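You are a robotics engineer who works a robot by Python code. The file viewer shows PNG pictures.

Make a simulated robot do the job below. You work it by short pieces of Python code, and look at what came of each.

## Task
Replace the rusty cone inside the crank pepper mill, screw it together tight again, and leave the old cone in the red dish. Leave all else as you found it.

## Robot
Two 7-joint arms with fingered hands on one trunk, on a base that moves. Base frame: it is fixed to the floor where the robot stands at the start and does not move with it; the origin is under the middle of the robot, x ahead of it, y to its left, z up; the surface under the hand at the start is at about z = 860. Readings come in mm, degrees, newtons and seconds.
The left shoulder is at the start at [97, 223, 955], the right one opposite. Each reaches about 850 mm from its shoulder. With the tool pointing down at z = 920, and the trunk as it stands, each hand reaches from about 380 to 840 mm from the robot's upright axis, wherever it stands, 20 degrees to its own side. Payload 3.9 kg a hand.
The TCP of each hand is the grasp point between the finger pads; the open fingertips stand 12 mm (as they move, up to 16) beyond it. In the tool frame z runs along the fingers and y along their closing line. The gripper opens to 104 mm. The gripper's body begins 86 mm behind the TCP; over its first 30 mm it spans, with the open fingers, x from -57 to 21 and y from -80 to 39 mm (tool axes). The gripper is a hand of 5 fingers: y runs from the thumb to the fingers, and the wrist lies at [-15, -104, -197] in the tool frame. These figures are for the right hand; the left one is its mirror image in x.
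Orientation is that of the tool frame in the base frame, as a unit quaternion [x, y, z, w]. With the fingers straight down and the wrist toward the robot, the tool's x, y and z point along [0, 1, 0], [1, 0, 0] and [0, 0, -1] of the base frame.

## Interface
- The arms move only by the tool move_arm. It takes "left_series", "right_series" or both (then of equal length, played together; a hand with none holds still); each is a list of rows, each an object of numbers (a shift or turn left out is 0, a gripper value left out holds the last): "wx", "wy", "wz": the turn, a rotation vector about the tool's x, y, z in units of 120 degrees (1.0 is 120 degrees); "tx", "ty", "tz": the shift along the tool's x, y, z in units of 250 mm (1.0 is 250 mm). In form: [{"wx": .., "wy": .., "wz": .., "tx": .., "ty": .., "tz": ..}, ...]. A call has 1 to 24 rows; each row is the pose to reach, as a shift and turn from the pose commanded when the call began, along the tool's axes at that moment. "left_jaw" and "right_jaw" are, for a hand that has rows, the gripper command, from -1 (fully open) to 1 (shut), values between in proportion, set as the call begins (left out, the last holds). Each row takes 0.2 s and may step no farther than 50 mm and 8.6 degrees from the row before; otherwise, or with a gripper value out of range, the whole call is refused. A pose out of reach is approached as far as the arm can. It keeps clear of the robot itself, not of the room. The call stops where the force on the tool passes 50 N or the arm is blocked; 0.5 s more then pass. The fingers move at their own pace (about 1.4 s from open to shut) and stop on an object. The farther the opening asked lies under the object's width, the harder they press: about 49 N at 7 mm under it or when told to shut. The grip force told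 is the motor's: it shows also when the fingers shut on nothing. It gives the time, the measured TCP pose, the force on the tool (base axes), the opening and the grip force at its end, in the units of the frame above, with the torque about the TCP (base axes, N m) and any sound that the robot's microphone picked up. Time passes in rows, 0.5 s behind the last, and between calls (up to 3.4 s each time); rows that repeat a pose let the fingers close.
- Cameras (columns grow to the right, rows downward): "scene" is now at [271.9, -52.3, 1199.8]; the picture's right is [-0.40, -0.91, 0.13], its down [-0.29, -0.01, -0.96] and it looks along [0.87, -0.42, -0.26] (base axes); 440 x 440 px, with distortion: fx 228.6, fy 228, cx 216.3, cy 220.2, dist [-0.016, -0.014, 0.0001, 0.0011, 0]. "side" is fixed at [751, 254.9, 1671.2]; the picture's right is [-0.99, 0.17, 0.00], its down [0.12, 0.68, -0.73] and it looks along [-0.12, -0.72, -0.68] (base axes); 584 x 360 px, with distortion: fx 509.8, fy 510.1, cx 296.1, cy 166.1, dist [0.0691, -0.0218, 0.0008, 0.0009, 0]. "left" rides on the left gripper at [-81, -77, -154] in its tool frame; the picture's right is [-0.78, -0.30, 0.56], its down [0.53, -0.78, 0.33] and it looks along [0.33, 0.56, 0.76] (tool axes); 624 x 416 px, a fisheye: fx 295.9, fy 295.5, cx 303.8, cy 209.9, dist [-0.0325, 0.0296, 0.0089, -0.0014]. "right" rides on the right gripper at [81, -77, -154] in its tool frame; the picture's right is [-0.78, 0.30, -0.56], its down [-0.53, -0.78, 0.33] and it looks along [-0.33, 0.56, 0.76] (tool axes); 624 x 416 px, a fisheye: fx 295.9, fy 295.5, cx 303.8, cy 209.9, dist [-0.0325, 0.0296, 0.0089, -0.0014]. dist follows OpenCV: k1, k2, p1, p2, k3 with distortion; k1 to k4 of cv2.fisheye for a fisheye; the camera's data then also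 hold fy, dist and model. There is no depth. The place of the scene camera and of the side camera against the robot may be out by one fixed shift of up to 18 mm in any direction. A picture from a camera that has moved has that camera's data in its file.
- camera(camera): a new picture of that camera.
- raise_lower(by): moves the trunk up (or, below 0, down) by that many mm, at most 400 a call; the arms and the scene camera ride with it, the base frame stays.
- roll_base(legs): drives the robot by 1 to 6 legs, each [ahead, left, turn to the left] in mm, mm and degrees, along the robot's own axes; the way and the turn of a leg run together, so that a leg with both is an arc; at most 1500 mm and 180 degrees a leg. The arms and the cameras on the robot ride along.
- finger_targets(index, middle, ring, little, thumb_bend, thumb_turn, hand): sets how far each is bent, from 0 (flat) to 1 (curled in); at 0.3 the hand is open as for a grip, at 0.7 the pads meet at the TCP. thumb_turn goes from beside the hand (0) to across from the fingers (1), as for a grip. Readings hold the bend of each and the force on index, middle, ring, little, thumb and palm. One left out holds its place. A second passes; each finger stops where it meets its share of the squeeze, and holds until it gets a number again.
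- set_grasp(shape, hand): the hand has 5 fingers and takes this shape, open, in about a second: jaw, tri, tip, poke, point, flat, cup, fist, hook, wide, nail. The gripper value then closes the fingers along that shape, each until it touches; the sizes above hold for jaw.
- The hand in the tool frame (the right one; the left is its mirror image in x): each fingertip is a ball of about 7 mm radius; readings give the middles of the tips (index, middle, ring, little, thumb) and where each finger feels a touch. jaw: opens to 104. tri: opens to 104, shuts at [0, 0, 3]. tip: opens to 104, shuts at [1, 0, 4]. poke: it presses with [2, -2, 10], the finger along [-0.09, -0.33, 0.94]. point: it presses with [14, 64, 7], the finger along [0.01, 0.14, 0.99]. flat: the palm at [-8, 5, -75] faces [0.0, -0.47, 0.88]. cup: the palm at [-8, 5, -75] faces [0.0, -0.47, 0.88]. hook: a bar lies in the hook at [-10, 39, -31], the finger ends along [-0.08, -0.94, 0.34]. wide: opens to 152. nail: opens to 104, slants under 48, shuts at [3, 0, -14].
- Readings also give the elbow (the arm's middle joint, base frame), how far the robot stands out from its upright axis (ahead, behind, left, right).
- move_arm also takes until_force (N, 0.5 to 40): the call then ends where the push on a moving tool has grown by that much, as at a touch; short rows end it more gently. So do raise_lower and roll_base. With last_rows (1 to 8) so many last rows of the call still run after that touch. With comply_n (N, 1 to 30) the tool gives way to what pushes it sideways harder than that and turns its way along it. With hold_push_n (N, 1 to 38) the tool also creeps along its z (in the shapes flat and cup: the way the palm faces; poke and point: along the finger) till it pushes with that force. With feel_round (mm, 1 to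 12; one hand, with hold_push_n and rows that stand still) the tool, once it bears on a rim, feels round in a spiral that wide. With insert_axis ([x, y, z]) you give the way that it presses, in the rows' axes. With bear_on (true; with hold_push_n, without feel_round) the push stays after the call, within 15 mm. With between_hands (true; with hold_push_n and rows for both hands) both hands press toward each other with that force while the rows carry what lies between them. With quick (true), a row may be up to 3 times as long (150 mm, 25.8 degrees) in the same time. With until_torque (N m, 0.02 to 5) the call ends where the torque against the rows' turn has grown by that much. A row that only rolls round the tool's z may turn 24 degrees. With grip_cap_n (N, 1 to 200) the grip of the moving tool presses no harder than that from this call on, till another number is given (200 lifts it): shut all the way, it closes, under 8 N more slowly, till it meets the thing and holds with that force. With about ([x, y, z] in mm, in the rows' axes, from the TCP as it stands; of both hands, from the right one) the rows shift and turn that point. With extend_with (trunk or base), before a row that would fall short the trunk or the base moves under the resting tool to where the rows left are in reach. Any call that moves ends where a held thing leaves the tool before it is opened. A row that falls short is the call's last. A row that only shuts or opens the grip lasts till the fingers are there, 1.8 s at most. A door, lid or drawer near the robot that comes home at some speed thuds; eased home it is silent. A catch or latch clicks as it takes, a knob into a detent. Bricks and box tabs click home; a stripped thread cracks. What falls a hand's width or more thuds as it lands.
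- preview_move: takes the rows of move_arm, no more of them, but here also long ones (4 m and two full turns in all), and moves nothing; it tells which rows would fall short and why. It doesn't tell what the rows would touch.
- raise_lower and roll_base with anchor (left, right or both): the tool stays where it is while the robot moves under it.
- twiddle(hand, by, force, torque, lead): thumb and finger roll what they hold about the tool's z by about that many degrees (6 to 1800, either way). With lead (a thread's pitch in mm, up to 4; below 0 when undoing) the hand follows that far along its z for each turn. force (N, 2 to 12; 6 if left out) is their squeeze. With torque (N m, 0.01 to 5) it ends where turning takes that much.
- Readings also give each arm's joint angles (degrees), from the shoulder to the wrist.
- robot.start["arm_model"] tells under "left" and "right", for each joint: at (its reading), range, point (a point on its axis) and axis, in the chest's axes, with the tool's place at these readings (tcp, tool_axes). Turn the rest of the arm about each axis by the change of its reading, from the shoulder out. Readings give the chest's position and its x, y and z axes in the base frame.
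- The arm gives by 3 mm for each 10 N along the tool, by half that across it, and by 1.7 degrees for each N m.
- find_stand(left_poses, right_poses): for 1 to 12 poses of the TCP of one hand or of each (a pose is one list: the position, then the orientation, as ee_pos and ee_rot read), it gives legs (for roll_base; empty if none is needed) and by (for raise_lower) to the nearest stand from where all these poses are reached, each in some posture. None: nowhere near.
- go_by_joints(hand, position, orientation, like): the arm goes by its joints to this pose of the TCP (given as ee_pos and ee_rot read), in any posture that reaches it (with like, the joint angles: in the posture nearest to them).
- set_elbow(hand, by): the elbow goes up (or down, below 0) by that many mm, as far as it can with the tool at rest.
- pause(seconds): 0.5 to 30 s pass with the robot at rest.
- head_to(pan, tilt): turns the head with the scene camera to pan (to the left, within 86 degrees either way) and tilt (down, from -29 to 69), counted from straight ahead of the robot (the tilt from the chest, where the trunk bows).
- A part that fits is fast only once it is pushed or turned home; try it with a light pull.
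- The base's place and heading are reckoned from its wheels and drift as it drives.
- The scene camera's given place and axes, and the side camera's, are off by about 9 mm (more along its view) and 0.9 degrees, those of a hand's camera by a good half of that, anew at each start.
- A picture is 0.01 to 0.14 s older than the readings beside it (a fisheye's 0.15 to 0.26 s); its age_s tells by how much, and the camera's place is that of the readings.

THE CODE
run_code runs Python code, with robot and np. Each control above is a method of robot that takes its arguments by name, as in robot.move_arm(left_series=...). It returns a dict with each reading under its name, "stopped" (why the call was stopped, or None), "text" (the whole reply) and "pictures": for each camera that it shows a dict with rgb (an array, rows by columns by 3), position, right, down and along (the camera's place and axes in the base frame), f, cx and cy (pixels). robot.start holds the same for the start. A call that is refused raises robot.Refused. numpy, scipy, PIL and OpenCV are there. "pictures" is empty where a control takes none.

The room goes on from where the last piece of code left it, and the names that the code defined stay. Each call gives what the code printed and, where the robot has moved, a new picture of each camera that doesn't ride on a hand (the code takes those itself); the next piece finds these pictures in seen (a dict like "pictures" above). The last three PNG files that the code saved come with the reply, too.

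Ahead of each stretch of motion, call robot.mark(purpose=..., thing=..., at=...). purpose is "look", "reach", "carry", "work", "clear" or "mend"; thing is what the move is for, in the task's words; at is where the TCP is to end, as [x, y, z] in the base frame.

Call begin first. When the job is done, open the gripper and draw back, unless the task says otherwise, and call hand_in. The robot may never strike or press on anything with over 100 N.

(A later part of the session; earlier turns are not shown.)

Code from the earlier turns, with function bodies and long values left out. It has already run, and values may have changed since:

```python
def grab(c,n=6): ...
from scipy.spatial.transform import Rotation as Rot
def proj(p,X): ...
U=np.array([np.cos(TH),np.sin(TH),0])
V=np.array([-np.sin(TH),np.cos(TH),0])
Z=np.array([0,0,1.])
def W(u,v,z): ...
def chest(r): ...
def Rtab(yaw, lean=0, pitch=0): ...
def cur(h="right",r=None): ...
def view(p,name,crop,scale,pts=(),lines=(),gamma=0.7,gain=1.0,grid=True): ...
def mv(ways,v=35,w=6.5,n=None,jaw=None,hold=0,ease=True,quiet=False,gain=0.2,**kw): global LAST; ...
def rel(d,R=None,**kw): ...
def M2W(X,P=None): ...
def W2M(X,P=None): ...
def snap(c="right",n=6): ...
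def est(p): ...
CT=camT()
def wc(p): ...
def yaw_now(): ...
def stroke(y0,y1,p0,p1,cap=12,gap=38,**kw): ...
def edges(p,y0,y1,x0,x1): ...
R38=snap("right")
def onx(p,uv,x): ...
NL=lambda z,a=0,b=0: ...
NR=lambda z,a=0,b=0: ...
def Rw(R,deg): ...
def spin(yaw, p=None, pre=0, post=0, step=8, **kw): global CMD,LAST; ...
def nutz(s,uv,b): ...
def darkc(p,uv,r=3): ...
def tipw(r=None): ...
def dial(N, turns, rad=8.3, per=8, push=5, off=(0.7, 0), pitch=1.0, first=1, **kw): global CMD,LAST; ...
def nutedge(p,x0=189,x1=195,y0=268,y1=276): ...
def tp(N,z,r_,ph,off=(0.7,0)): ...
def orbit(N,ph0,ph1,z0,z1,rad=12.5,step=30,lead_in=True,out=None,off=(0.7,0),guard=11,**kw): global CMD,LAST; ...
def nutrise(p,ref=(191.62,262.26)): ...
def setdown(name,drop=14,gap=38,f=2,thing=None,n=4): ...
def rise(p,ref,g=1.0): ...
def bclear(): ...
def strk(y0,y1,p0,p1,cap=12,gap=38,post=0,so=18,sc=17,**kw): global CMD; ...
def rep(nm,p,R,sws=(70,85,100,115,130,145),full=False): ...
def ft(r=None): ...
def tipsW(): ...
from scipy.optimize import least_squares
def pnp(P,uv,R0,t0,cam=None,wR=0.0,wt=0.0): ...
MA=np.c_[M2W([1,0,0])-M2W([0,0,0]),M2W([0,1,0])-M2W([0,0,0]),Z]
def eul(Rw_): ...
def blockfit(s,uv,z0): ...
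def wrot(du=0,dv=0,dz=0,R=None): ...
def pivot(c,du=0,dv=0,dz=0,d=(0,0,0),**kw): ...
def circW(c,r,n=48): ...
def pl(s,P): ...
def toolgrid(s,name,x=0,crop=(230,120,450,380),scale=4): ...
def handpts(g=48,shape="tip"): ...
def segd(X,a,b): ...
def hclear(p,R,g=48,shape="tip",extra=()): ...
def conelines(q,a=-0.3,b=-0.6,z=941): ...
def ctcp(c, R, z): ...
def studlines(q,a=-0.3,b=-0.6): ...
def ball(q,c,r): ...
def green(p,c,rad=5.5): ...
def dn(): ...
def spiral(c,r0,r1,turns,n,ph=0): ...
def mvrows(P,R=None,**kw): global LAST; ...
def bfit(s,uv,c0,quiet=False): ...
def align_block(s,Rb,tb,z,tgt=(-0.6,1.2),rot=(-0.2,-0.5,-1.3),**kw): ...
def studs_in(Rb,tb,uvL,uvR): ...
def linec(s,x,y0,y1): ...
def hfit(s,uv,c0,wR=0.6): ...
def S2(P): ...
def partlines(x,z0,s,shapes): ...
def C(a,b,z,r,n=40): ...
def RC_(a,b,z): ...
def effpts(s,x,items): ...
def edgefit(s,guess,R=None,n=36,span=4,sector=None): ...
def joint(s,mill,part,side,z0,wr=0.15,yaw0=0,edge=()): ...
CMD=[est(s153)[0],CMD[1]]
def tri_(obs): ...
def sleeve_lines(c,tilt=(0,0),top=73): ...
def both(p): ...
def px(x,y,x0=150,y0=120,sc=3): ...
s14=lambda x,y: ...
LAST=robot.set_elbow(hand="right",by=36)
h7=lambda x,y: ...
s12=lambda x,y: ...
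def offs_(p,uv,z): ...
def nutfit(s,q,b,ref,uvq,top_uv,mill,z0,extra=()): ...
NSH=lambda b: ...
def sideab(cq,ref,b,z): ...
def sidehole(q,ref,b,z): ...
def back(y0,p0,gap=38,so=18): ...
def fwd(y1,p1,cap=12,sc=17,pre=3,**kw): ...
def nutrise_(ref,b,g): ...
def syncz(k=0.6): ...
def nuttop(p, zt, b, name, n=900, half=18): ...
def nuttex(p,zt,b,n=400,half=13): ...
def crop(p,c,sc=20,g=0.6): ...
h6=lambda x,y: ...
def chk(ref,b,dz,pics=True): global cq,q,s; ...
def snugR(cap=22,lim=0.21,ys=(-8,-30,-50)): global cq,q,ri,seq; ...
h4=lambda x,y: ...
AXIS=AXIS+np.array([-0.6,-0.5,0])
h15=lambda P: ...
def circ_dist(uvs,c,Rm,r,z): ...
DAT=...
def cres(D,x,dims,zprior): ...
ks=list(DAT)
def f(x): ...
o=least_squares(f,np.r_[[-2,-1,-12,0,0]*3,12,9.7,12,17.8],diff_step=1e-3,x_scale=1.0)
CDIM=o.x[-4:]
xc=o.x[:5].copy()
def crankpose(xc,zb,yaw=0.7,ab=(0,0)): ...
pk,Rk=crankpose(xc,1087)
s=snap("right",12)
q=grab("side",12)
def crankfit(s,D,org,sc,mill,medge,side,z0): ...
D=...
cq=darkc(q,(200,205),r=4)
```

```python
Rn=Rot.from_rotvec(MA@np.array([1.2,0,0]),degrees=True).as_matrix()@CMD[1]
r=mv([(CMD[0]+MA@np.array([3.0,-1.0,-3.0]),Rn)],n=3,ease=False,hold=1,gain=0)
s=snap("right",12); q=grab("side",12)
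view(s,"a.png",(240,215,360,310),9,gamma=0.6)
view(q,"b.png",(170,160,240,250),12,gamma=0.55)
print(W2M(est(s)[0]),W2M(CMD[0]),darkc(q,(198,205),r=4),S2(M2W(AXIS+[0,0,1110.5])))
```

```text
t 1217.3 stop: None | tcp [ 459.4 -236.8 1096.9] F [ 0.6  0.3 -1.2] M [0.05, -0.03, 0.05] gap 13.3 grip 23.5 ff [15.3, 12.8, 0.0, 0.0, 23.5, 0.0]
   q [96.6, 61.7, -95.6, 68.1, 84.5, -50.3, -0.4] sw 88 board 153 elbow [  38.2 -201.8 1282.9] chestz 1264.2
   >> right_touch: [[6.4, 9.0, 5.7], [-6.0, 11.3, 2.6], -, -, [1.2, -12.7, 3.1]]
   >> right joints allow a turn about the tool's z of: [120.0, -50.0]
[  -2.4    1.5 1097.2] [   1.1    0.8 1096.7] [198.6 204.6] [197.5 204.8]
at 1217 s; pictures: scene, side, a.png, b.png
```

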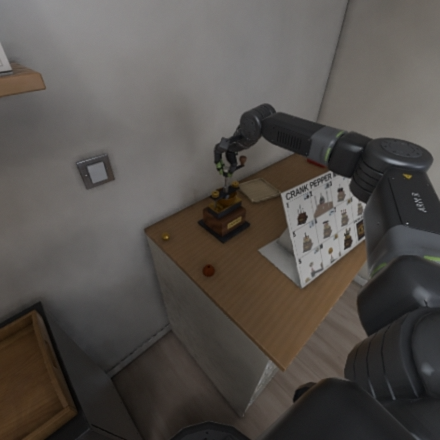

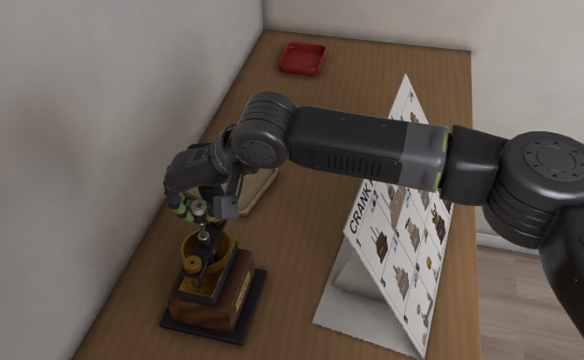

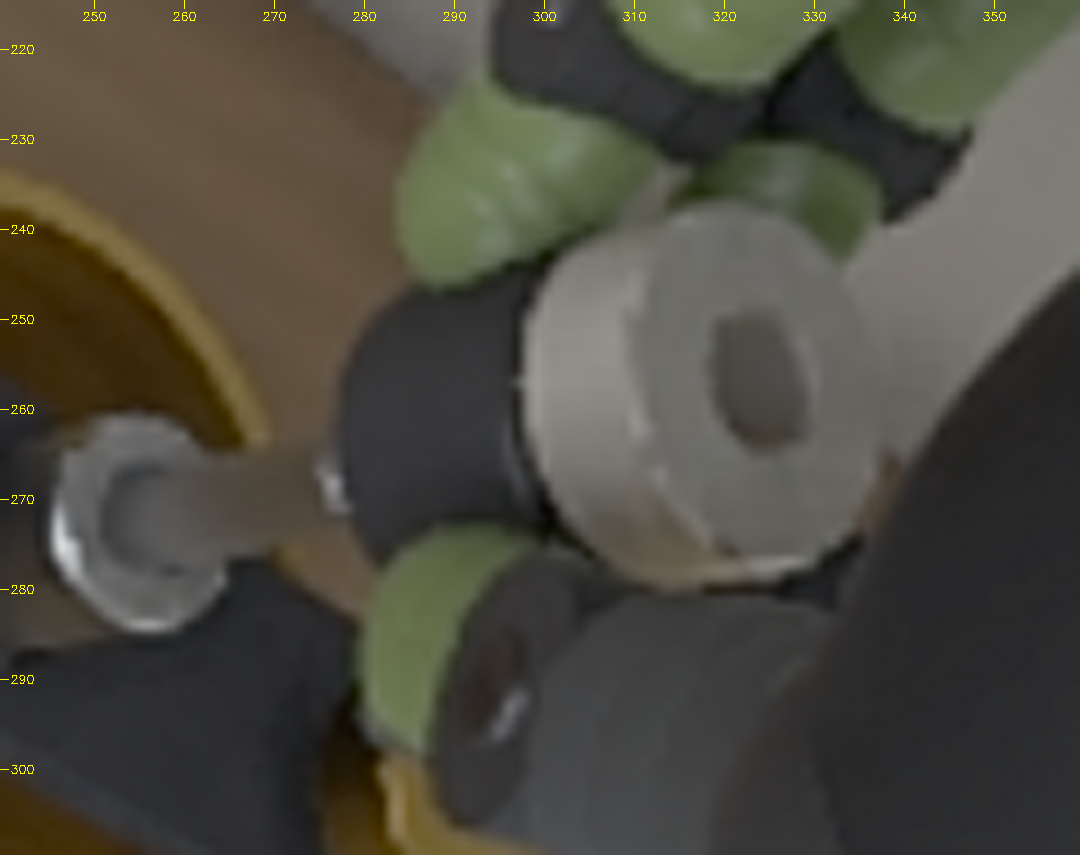

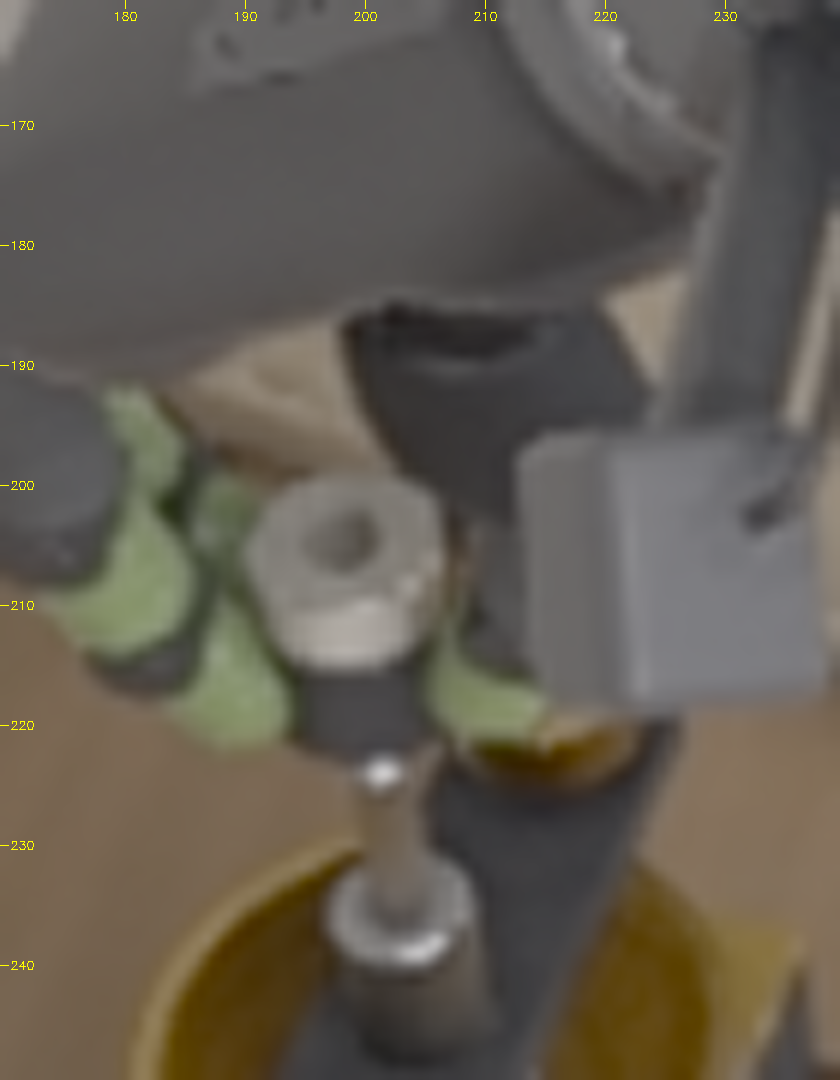

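```python
x,hb=crankfit(s,D,(240,215),9,[((0,0,1041),(143,523))],[(228,500),(315,489)],np.array([198.3,204.6]),1112)
```

```text
max res 2.1 cam [-0.2  0.1 -0.1 -0.   0.4  0. ] washer top [  -1.7    0.7 1112. ] rot [-0.2  0.1] hub bottom [  -1.8    0.6 1084.3]
at 1217 s; pictures: none, as the robot has not moved
```

```python
r=rel(MA@np.array([1.7,-0.6,-1.5]),n=2,ease=False,hold=1,quiet=True)
q=grab("side",8); c1=darkc(q,(197.3,205),r=4); print(c1,S2(M2W(AXIS+[0,0,1110.5])),W2M(cur()[0]))
r=rel(-Z*8,n=6,ease=False,until_force=2.0,hold=1)
s=snap("right",12); q=grab("side",12)
view(s,"a.png",(240,215,360,310),9,gamma=0.6)
view(q,"b.png",(170,160,240,250),12,gamma=0.55)
print(W2M(est(s)[0]),W2M(CMD[0]),ft())
```

```text
[197.1 205.3] [197.5 204.8] [   1.5   -0.5 1094.4]
t 1219.4 stop: stopped in row 4 (right hand): the force on the tool changed by as much as was asked; the commanded pose now lies on the row's line, as far along as the tool got | tcp [ 462.7 -238.2 1093.8] F [-0.2 -0.4 -1.1] M [0.04, -0.03, 0.0] gap 13.2 grip 24.6 ff [15.3, 12.4, 0.0, 0.0, 23.3, 0.0]
   q [95.9, 61.1, -95.5, 67.1, 84.7, -49.9, -0.8] sw 88 board 149 elbow [  40.7 -200.9 1279.7] chestz 1264.2
   >> right_touch: [[6.8, 8.7, 4.8], [-7.1, 11.6, 2.7], -, -, [0.6, -13.1, 2.9]]
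   >> right joints allow a turn about the tool's z of: [120.0, -40.0]
   >> stopped in row 4 (right hand): the force on the tool changed by as much as was asked; the commanded pose now lies on the row's line, as far along as the tool got
[   0.6    0.6 1093.3] [   2.8    0.2 1093.8] ([-0.2, -0.4, -1.1], [0.05, -0.01, 0.0])
at 1219 s; pictures: scene, side, a.png, b.png
```

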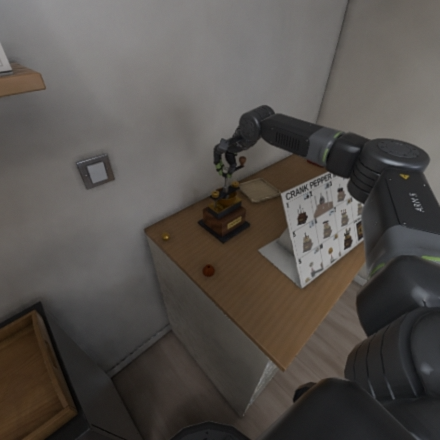

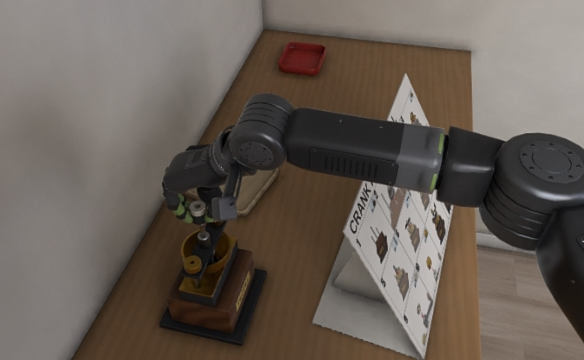

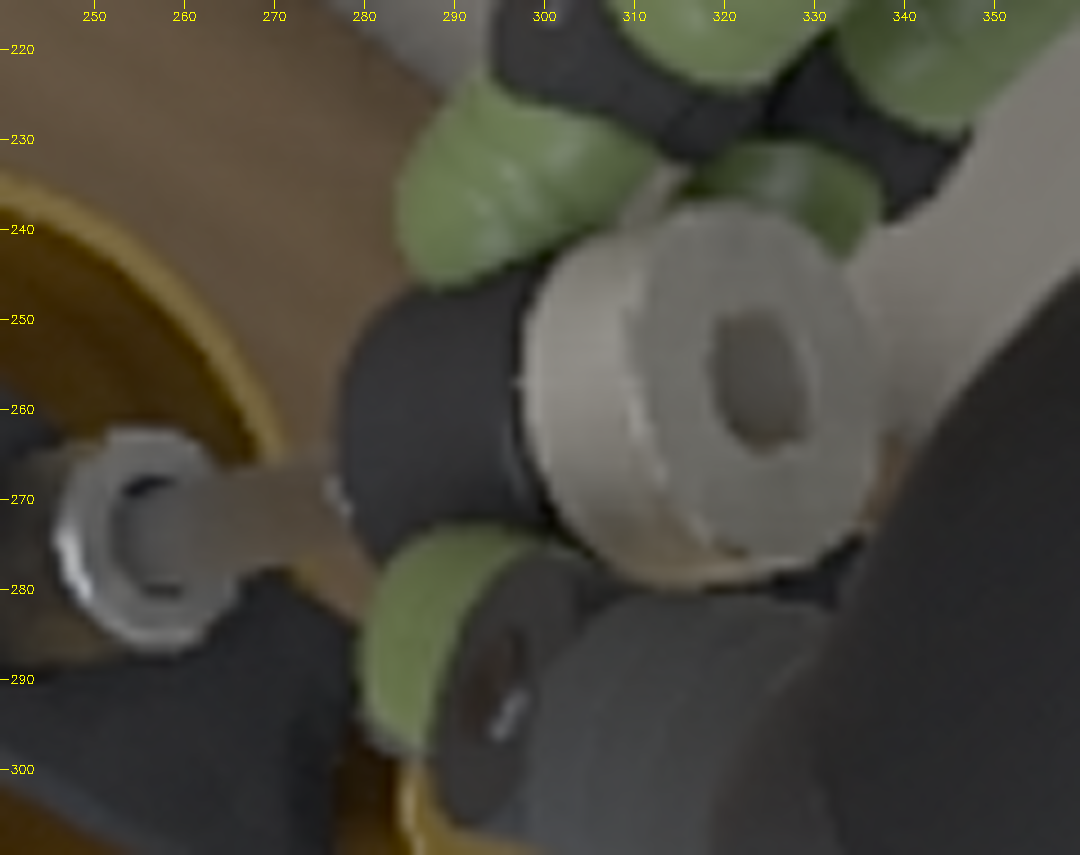

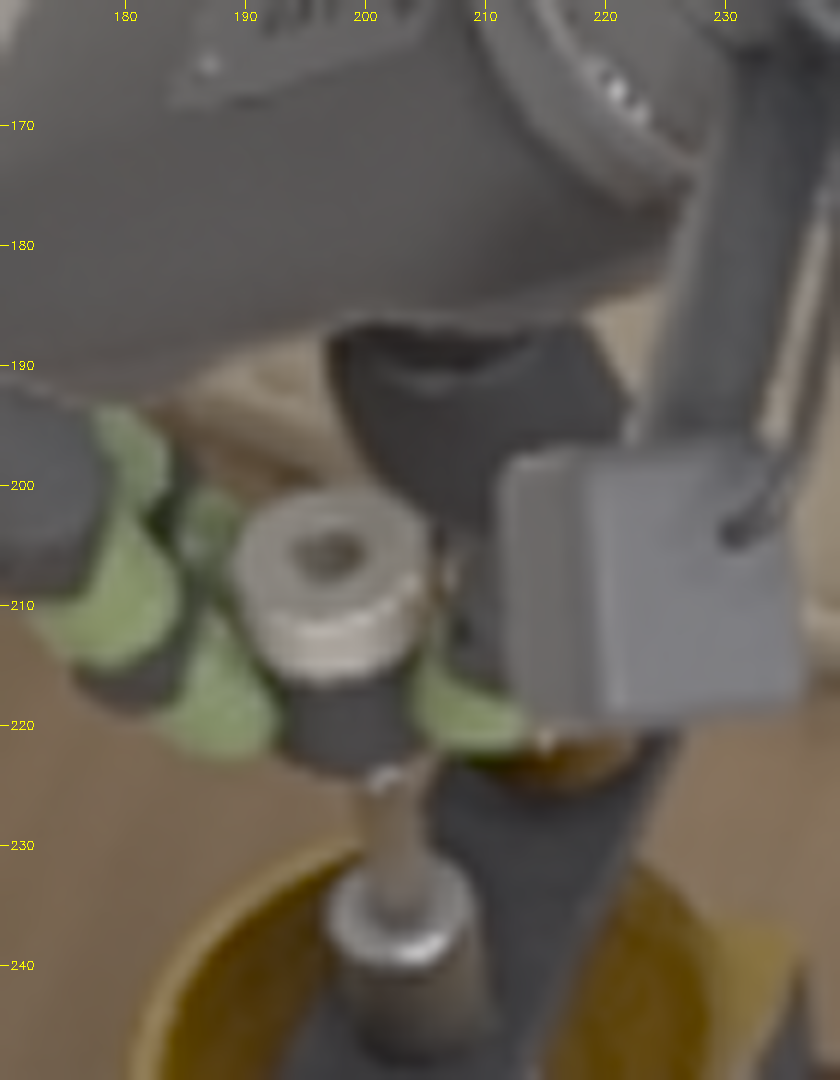

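```python
x,hb=crankfit(s,D,(240,215),9,[((0,0,1041),(150,538))],[(228,517),(315,505)],np.array([196.9,205.6]),1109)
```

```text
max res 2.1 cam [-0.4 -0.1 -0.3  0.   0.5  0. ] washer top [   1.2   -0.5 1107.9] rot [-0.3  0.3] hub bottom [   1.1   -0.6 1080.2]
at 1219 s; pictures: none, as the robot has not moved
```

```python
c=CMD[0].copy()
P=[c+MA@np.array(d) for d in [(-0.3,0.15,0),(-0.6,0.3,0),(-0.9,0.5,0),(-1.2,0.65,0),(-1.4,0.7,0),(-1.4,0.7,0),(-1.4,0.7,0)]]
r=mvrows(P,hold_push_n=1.5,insert_axis=dn())
s=snap("right",12); q=grab("side",12)
view(s,"a.png",(240,215,360,310),9,gamma=0.6)
view(q,"b.png",(170,160,240,250),12,gamma=0.55)
print(W2M(est(s)[0]),W2M(CMD[0]),ft())
```

```text
t 1221.1 stop: None | tcp [ 460.5 -237.3 1090.5] F [1.6 0.5 0.6] M [0.07, -0.08, -0.06] gap 13.5 grip 24.5 ff [15.6, 14.7, 0.0, 0.1, 23.2, 0.1]
   q [95.6, 61.6, -95.5, 67.7, 84.4, -49.4, -0.5] sw 88 board 147 elbow [  36.1 -199.5 1276.5] chestz 1264.2
   >> right_touch: [[6.8, 9.4, 4.5], [-6.3, 11.1, 3.0], -, -, [1.3, -13.2, 2.8]]
   >> right joints allow a turn about the tool's z of: [120.0, -50.0]
[  -1.6    1.  1089.4] [   1.4    0.9 1090.5] ([1.6, 0.5, 0.6], [0.1, -0.05, -0.06])
at 1221 s; pictures: scene, side, a.png, b.png
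```

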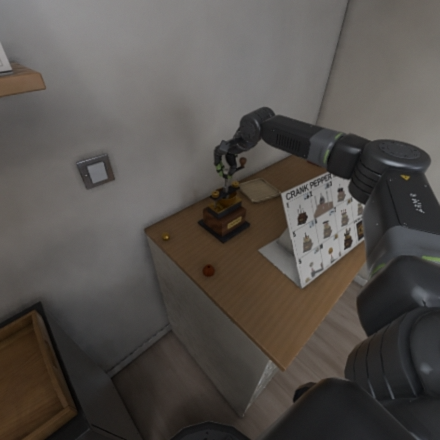

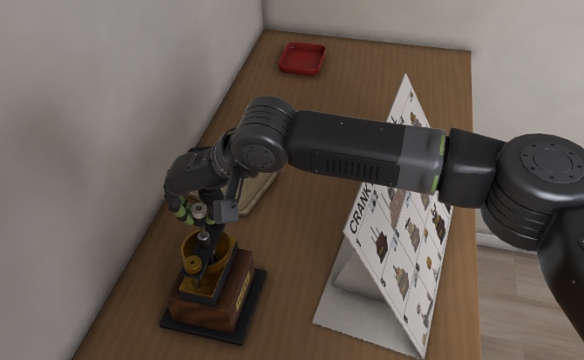

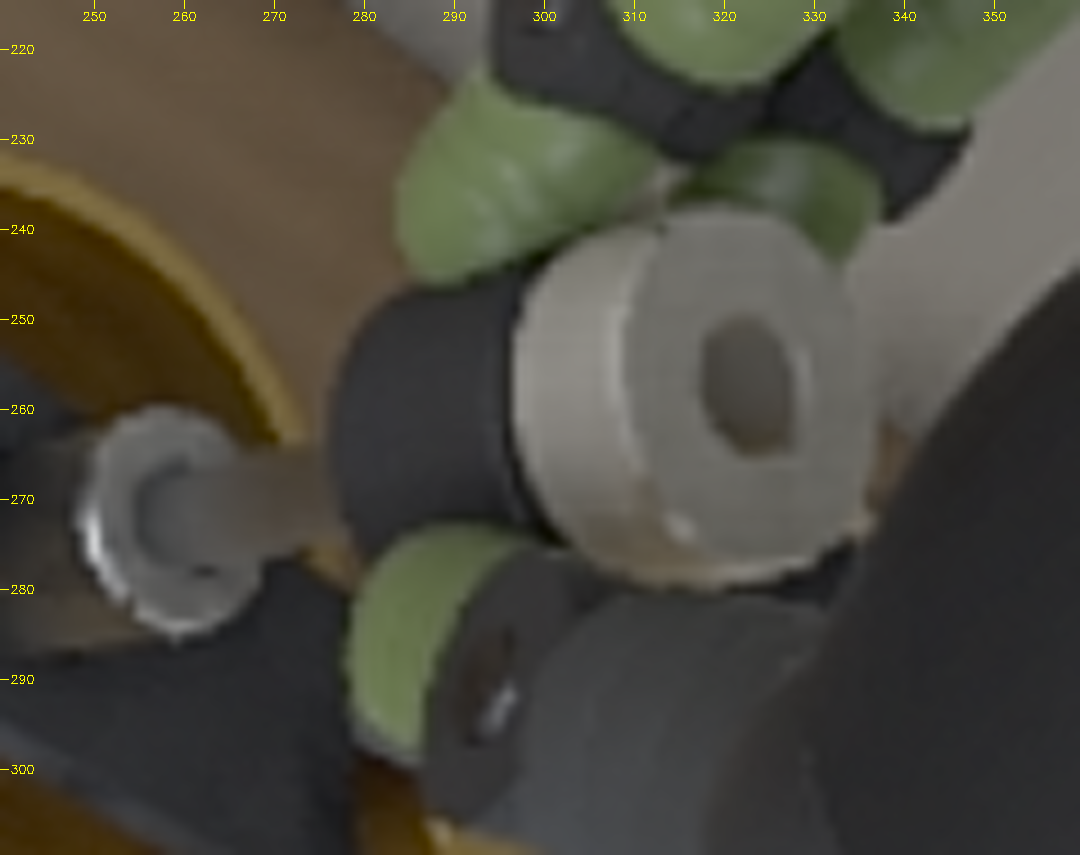

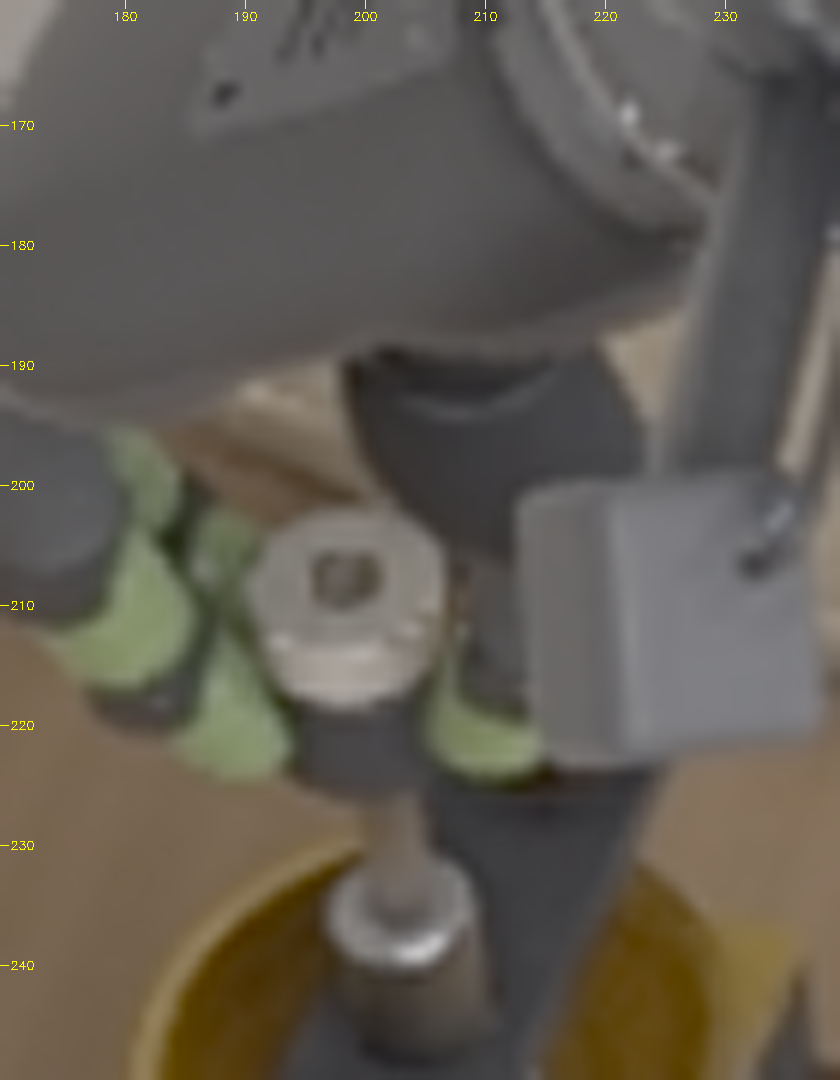

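```python
D=dict(top=[(715,205),(780,218),(835,272),(865,350),(877,430),(865,510),(820,565),(760,578),(705,552),(655,495),(626,405),(620,325),(635,255),(665,220)],c=(748,386),wb=[(512,385),(520,315),(552,260),(520,460),(548,530),(600,575)],hb=[(328,440),(338,365),(378,312),(335,505),(360,552)])
x,hb=crankfit(s,D,(240,215),9,[((0,0,1041),(175,520))],[(255,503),(315,496)],np.array([198.3,207.8]),1104)
dab=-np.clip(0.6*(x[6:8]+hb[:2])/2,-1,1); print(dab)
r=rel(MA@np.array([dab[0]+0.2,dab[1],-2]),n=2,ease=False,quiet=True)
r=rel(-Z*10,n=6,ease=False,until_force=3.0,hold=1)
s=snap("right",12); q=grab("side",12)
view(s,"a.png",(240,215,360,310),9,gamma=0.6)
view(q,"b.png",(170,170,240,260),12,gamma=0.55)
print(W2M(est(s)[0]),W2M(CMD[0]),ft())
```

```text
max res 2.1 cam [ 0.5 -0.8  0.1 -0.2  0.4  0. ] washer top [  -0.7    0.2 1104.5] rot [-0.3 -0.4] hub bottom [  -0.5    0.1 1076.8]
[ 0.3 -0.1]
t 1223.3 stop: None | tcp [ 460.6 -237.4 1077.7] F [ 2.9  0.8 -0.6] M [0.03, 0.0, 0.0] gap 13.6 grip 24.1 ff [15.9, 15.1, 0.0, 0.0, 22.9, 0.1]
   q [94.2, 61.7, -95.6, 68.0, 84.1, -48.0, -0.1] sw 87 board 136 elbow [  39.3 -204.8 1275.8] chestz 1262.7
   >> right_touch: [[6.7, 9.5, 4.6], [-5.8, 12.6, 3.2], -, -, [0.4, -12.6, 3.2]]
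   >> right joints allow a turn about the tool's z of: [120.0, -50.0]
[  -1.4    1.2 1077.9] [   1.9    0.8 1078.5] ([2.9, 0.8, -0.6], [0.03, 0.01, 0.0])
at 1223 s; pictures: scene, side, a.png, b.png
```

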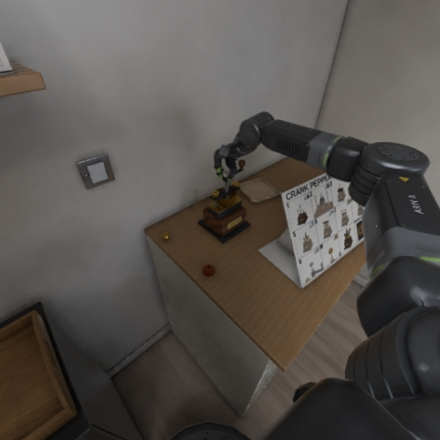

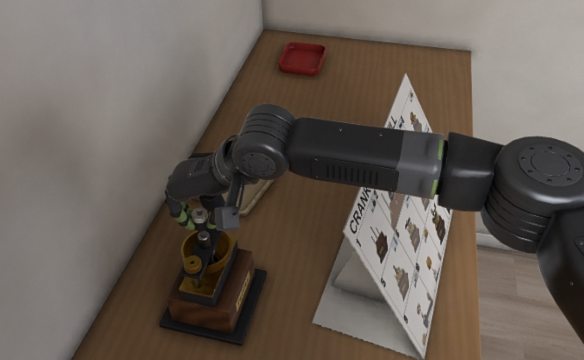

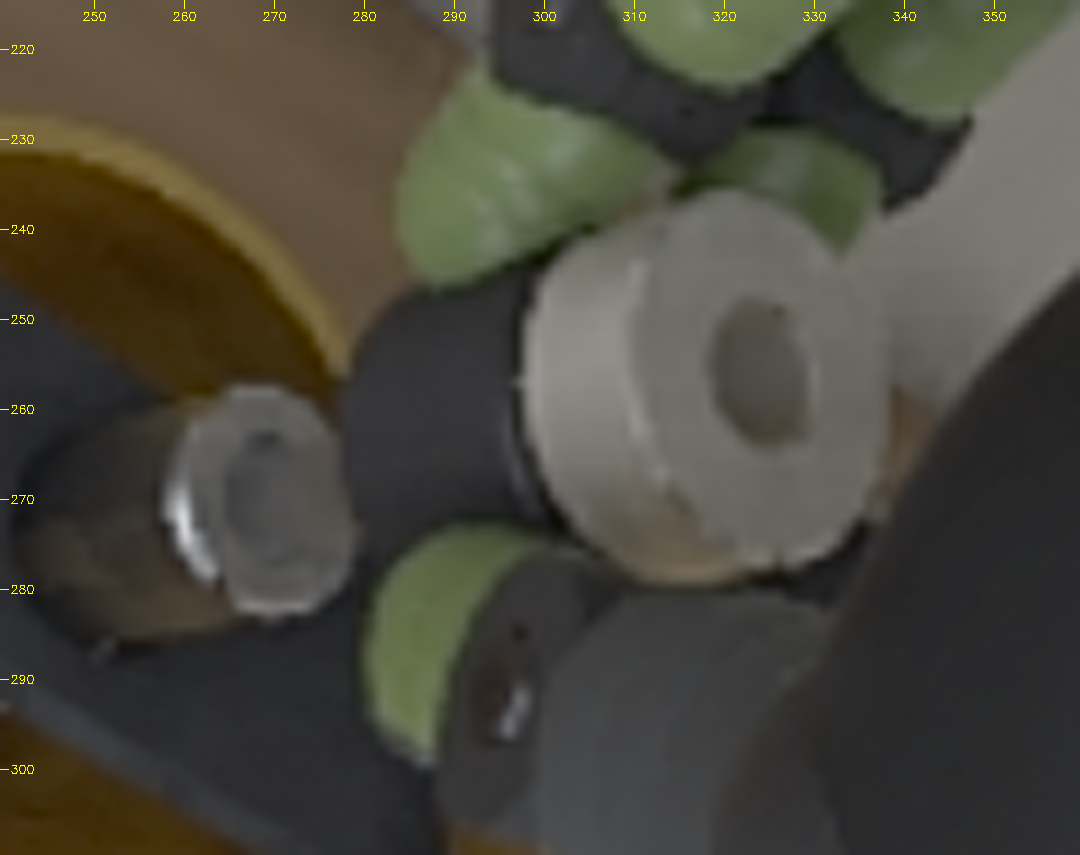

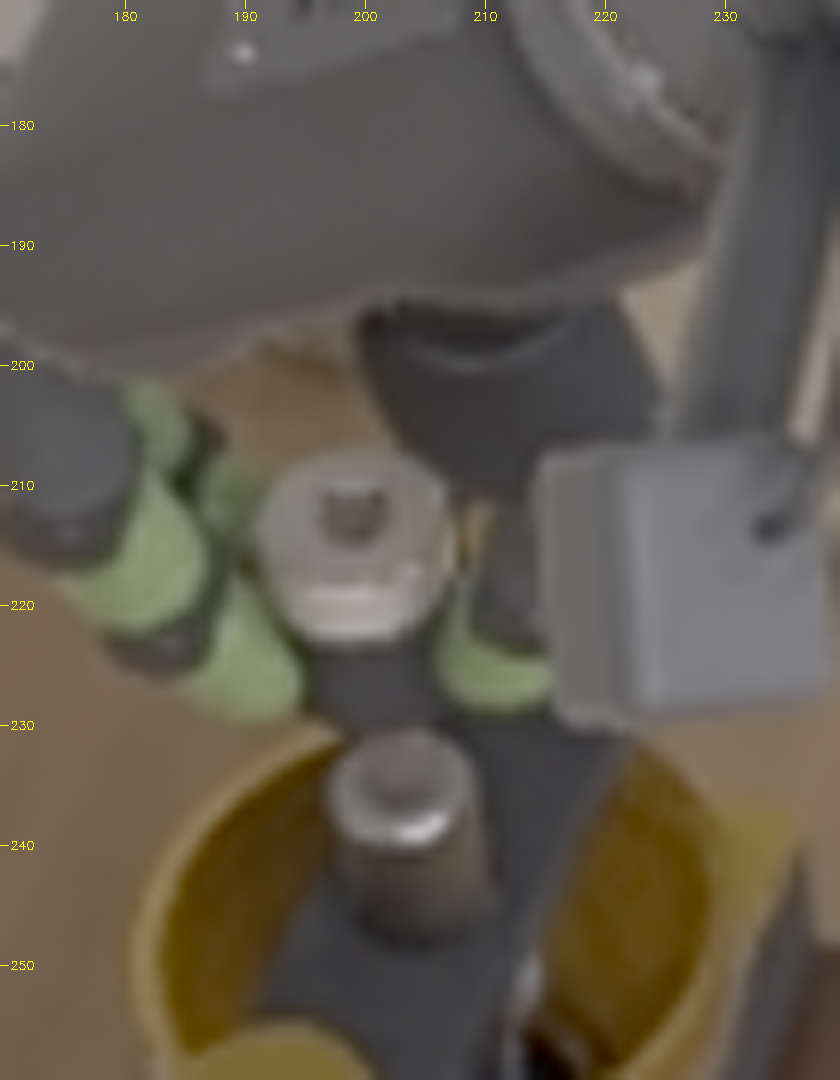

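```python
r=rel(MA@np.array([1.0,0.2,-1]),n=1,ease=False,quiet=True)
r=rel(-Z*4.5,n=4,ease=False,until_force=3.0,hold=1)
s=snap("right",12); q=grab("side",12)
view(s,"a.png",(240,215,360,310),9,gamma=0.6)
view(q,"b.png",(170,170,240,260),12,gamma=0.55)
print(W2M(est(s)[0]),W2M(CMD[0]),ft())
```

```text
t 1225.0 stop: None | tcp [ 460.1 -236.1 1073.5] F [ 0.9  0.9 -1.3] M [0.06, -0.04, -0.03] gap 13.1 grip 24.0 ff [16.1, 14.0, 0.0, 0.1, 22.4, 0.0]
   q [93.5, 61.6, -95.5, 67.7, 84.1, -47.3, -0.2] sw 87 board 132 elbow [  40.1 -205.5 1270.7] chestz 1262.7
   >> right_touch: [[7.5, 9.2, 5.1], [-5.7, 11.0, 3.6], -, -, [-0.1, -12.8, 3.3]]
   >> right joints allow a turn about the tool's z of: [120.0, -50.0]
[  -1.     1.7 1072.5] [   2.9    1.  1073. ] ([0.9, 0.9, -1.3], [0.07, -0.01, -0.03])
at 1225 s; pictures: scene, side, a.png, b.png
```

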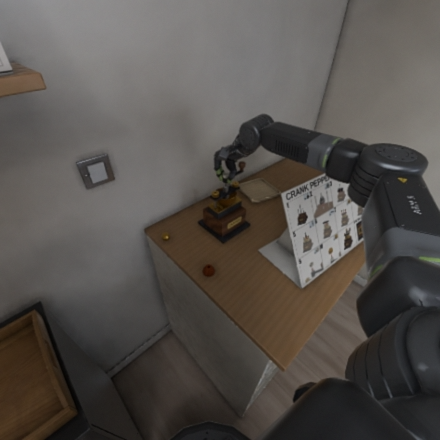

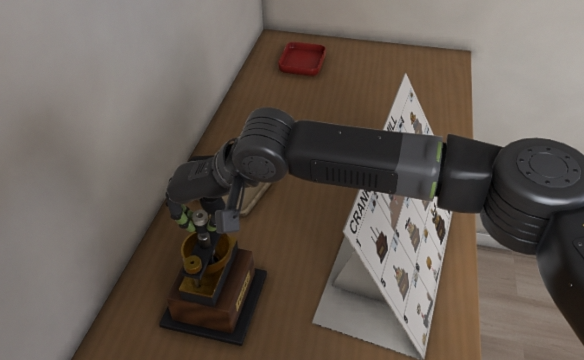

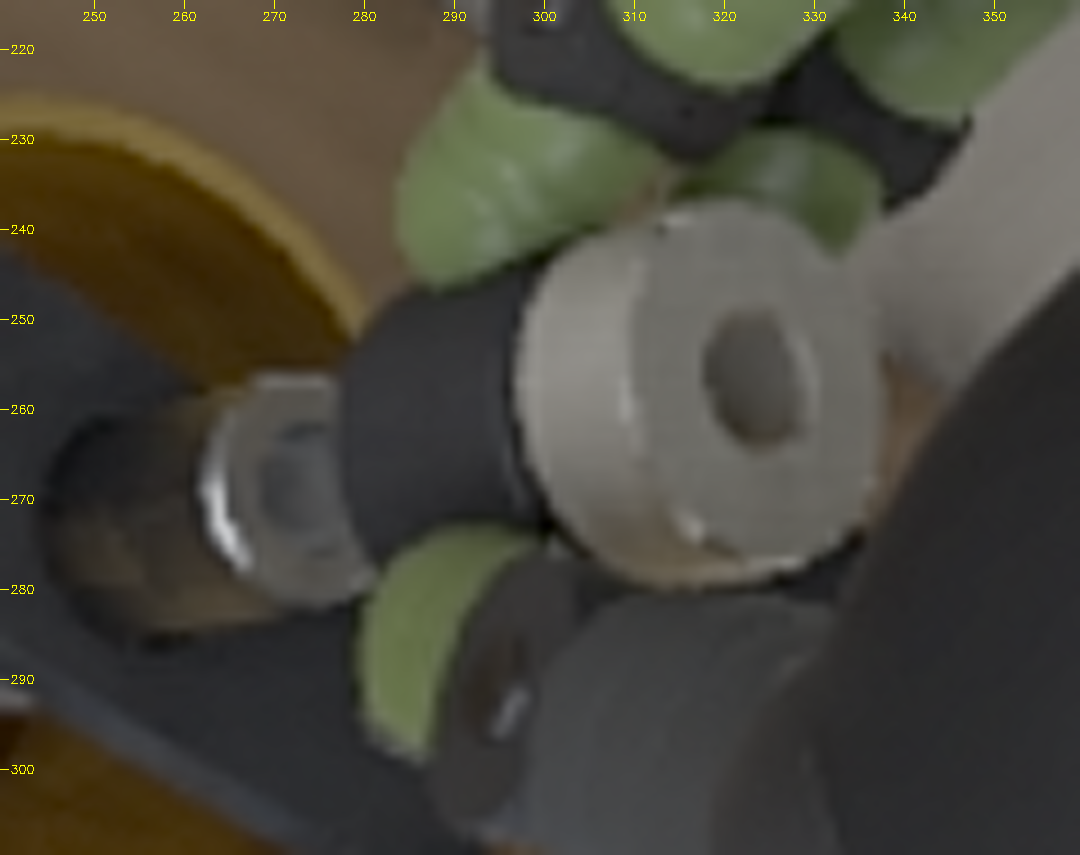

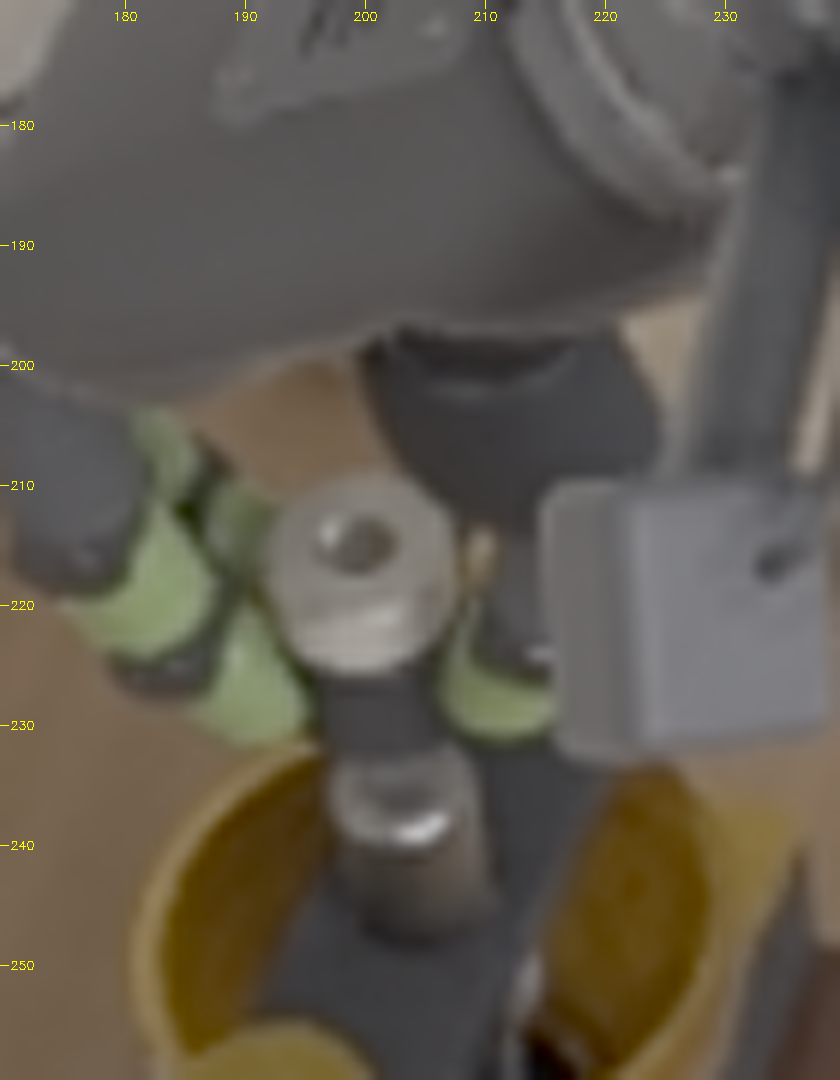

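```python
r=rel(-Z*21,n=8,ease=False,until_force=3.5,hold=1)
s=snap("right",12); q=grab("side",12)
view(s,"a.png",(240,215,360,310),9,gamma=0.6)
view(q,"b.png",(170,170,240,260),12,gamma=0.55)
view(R38,"c.png",(240,215,360,310),9,gamma=0.6)
print(W2M(est(s)[0]),W2M(CMD[0]),ft())
```

```text
t 1227.4 stop: stopped in row 9 (right hand): the force on the tool changed by as much as was asked; the commanded pose now lies on the row's line, as far along as the tool got | tcp [ 459.7 -238.2 1056.2] F [ 2.7 -0.8  1.8] M [0.07, 0.0, -0.02] gap 13.1 grip 24.2 ff [16.0, 14.4, 0.0, 0.0, 22.3, 0.0]
   q [91.4, 61.5, -95.5, 67.6, 83.5, -45.4, 0.3] sw 86 board 118 elbow [  38.4 -200.9 1264.8] chestz 1262.7
   >> right_touch: [[6.6, 9.2, 4.5], [-5.9, 12.0, 3.6], -, -, [1.0, -13.0, 2.8]]
   >> right joints allow a turn about the tool's z of: [120.0, -50.0]
   >> stopped in row 9 (right hand): the force on the tool changed by as much as was asked; the commanded pose now lies on the row's line, as far along as the tool got
[  -1.7    0.9 1055.3] [   2.9    1.  1055.7] ([2.7, -0.8, 1.8], [0.06, 0.03, -0.02])
at 1227 s; pictures: scene, side, a.png, b.png, c.png
```

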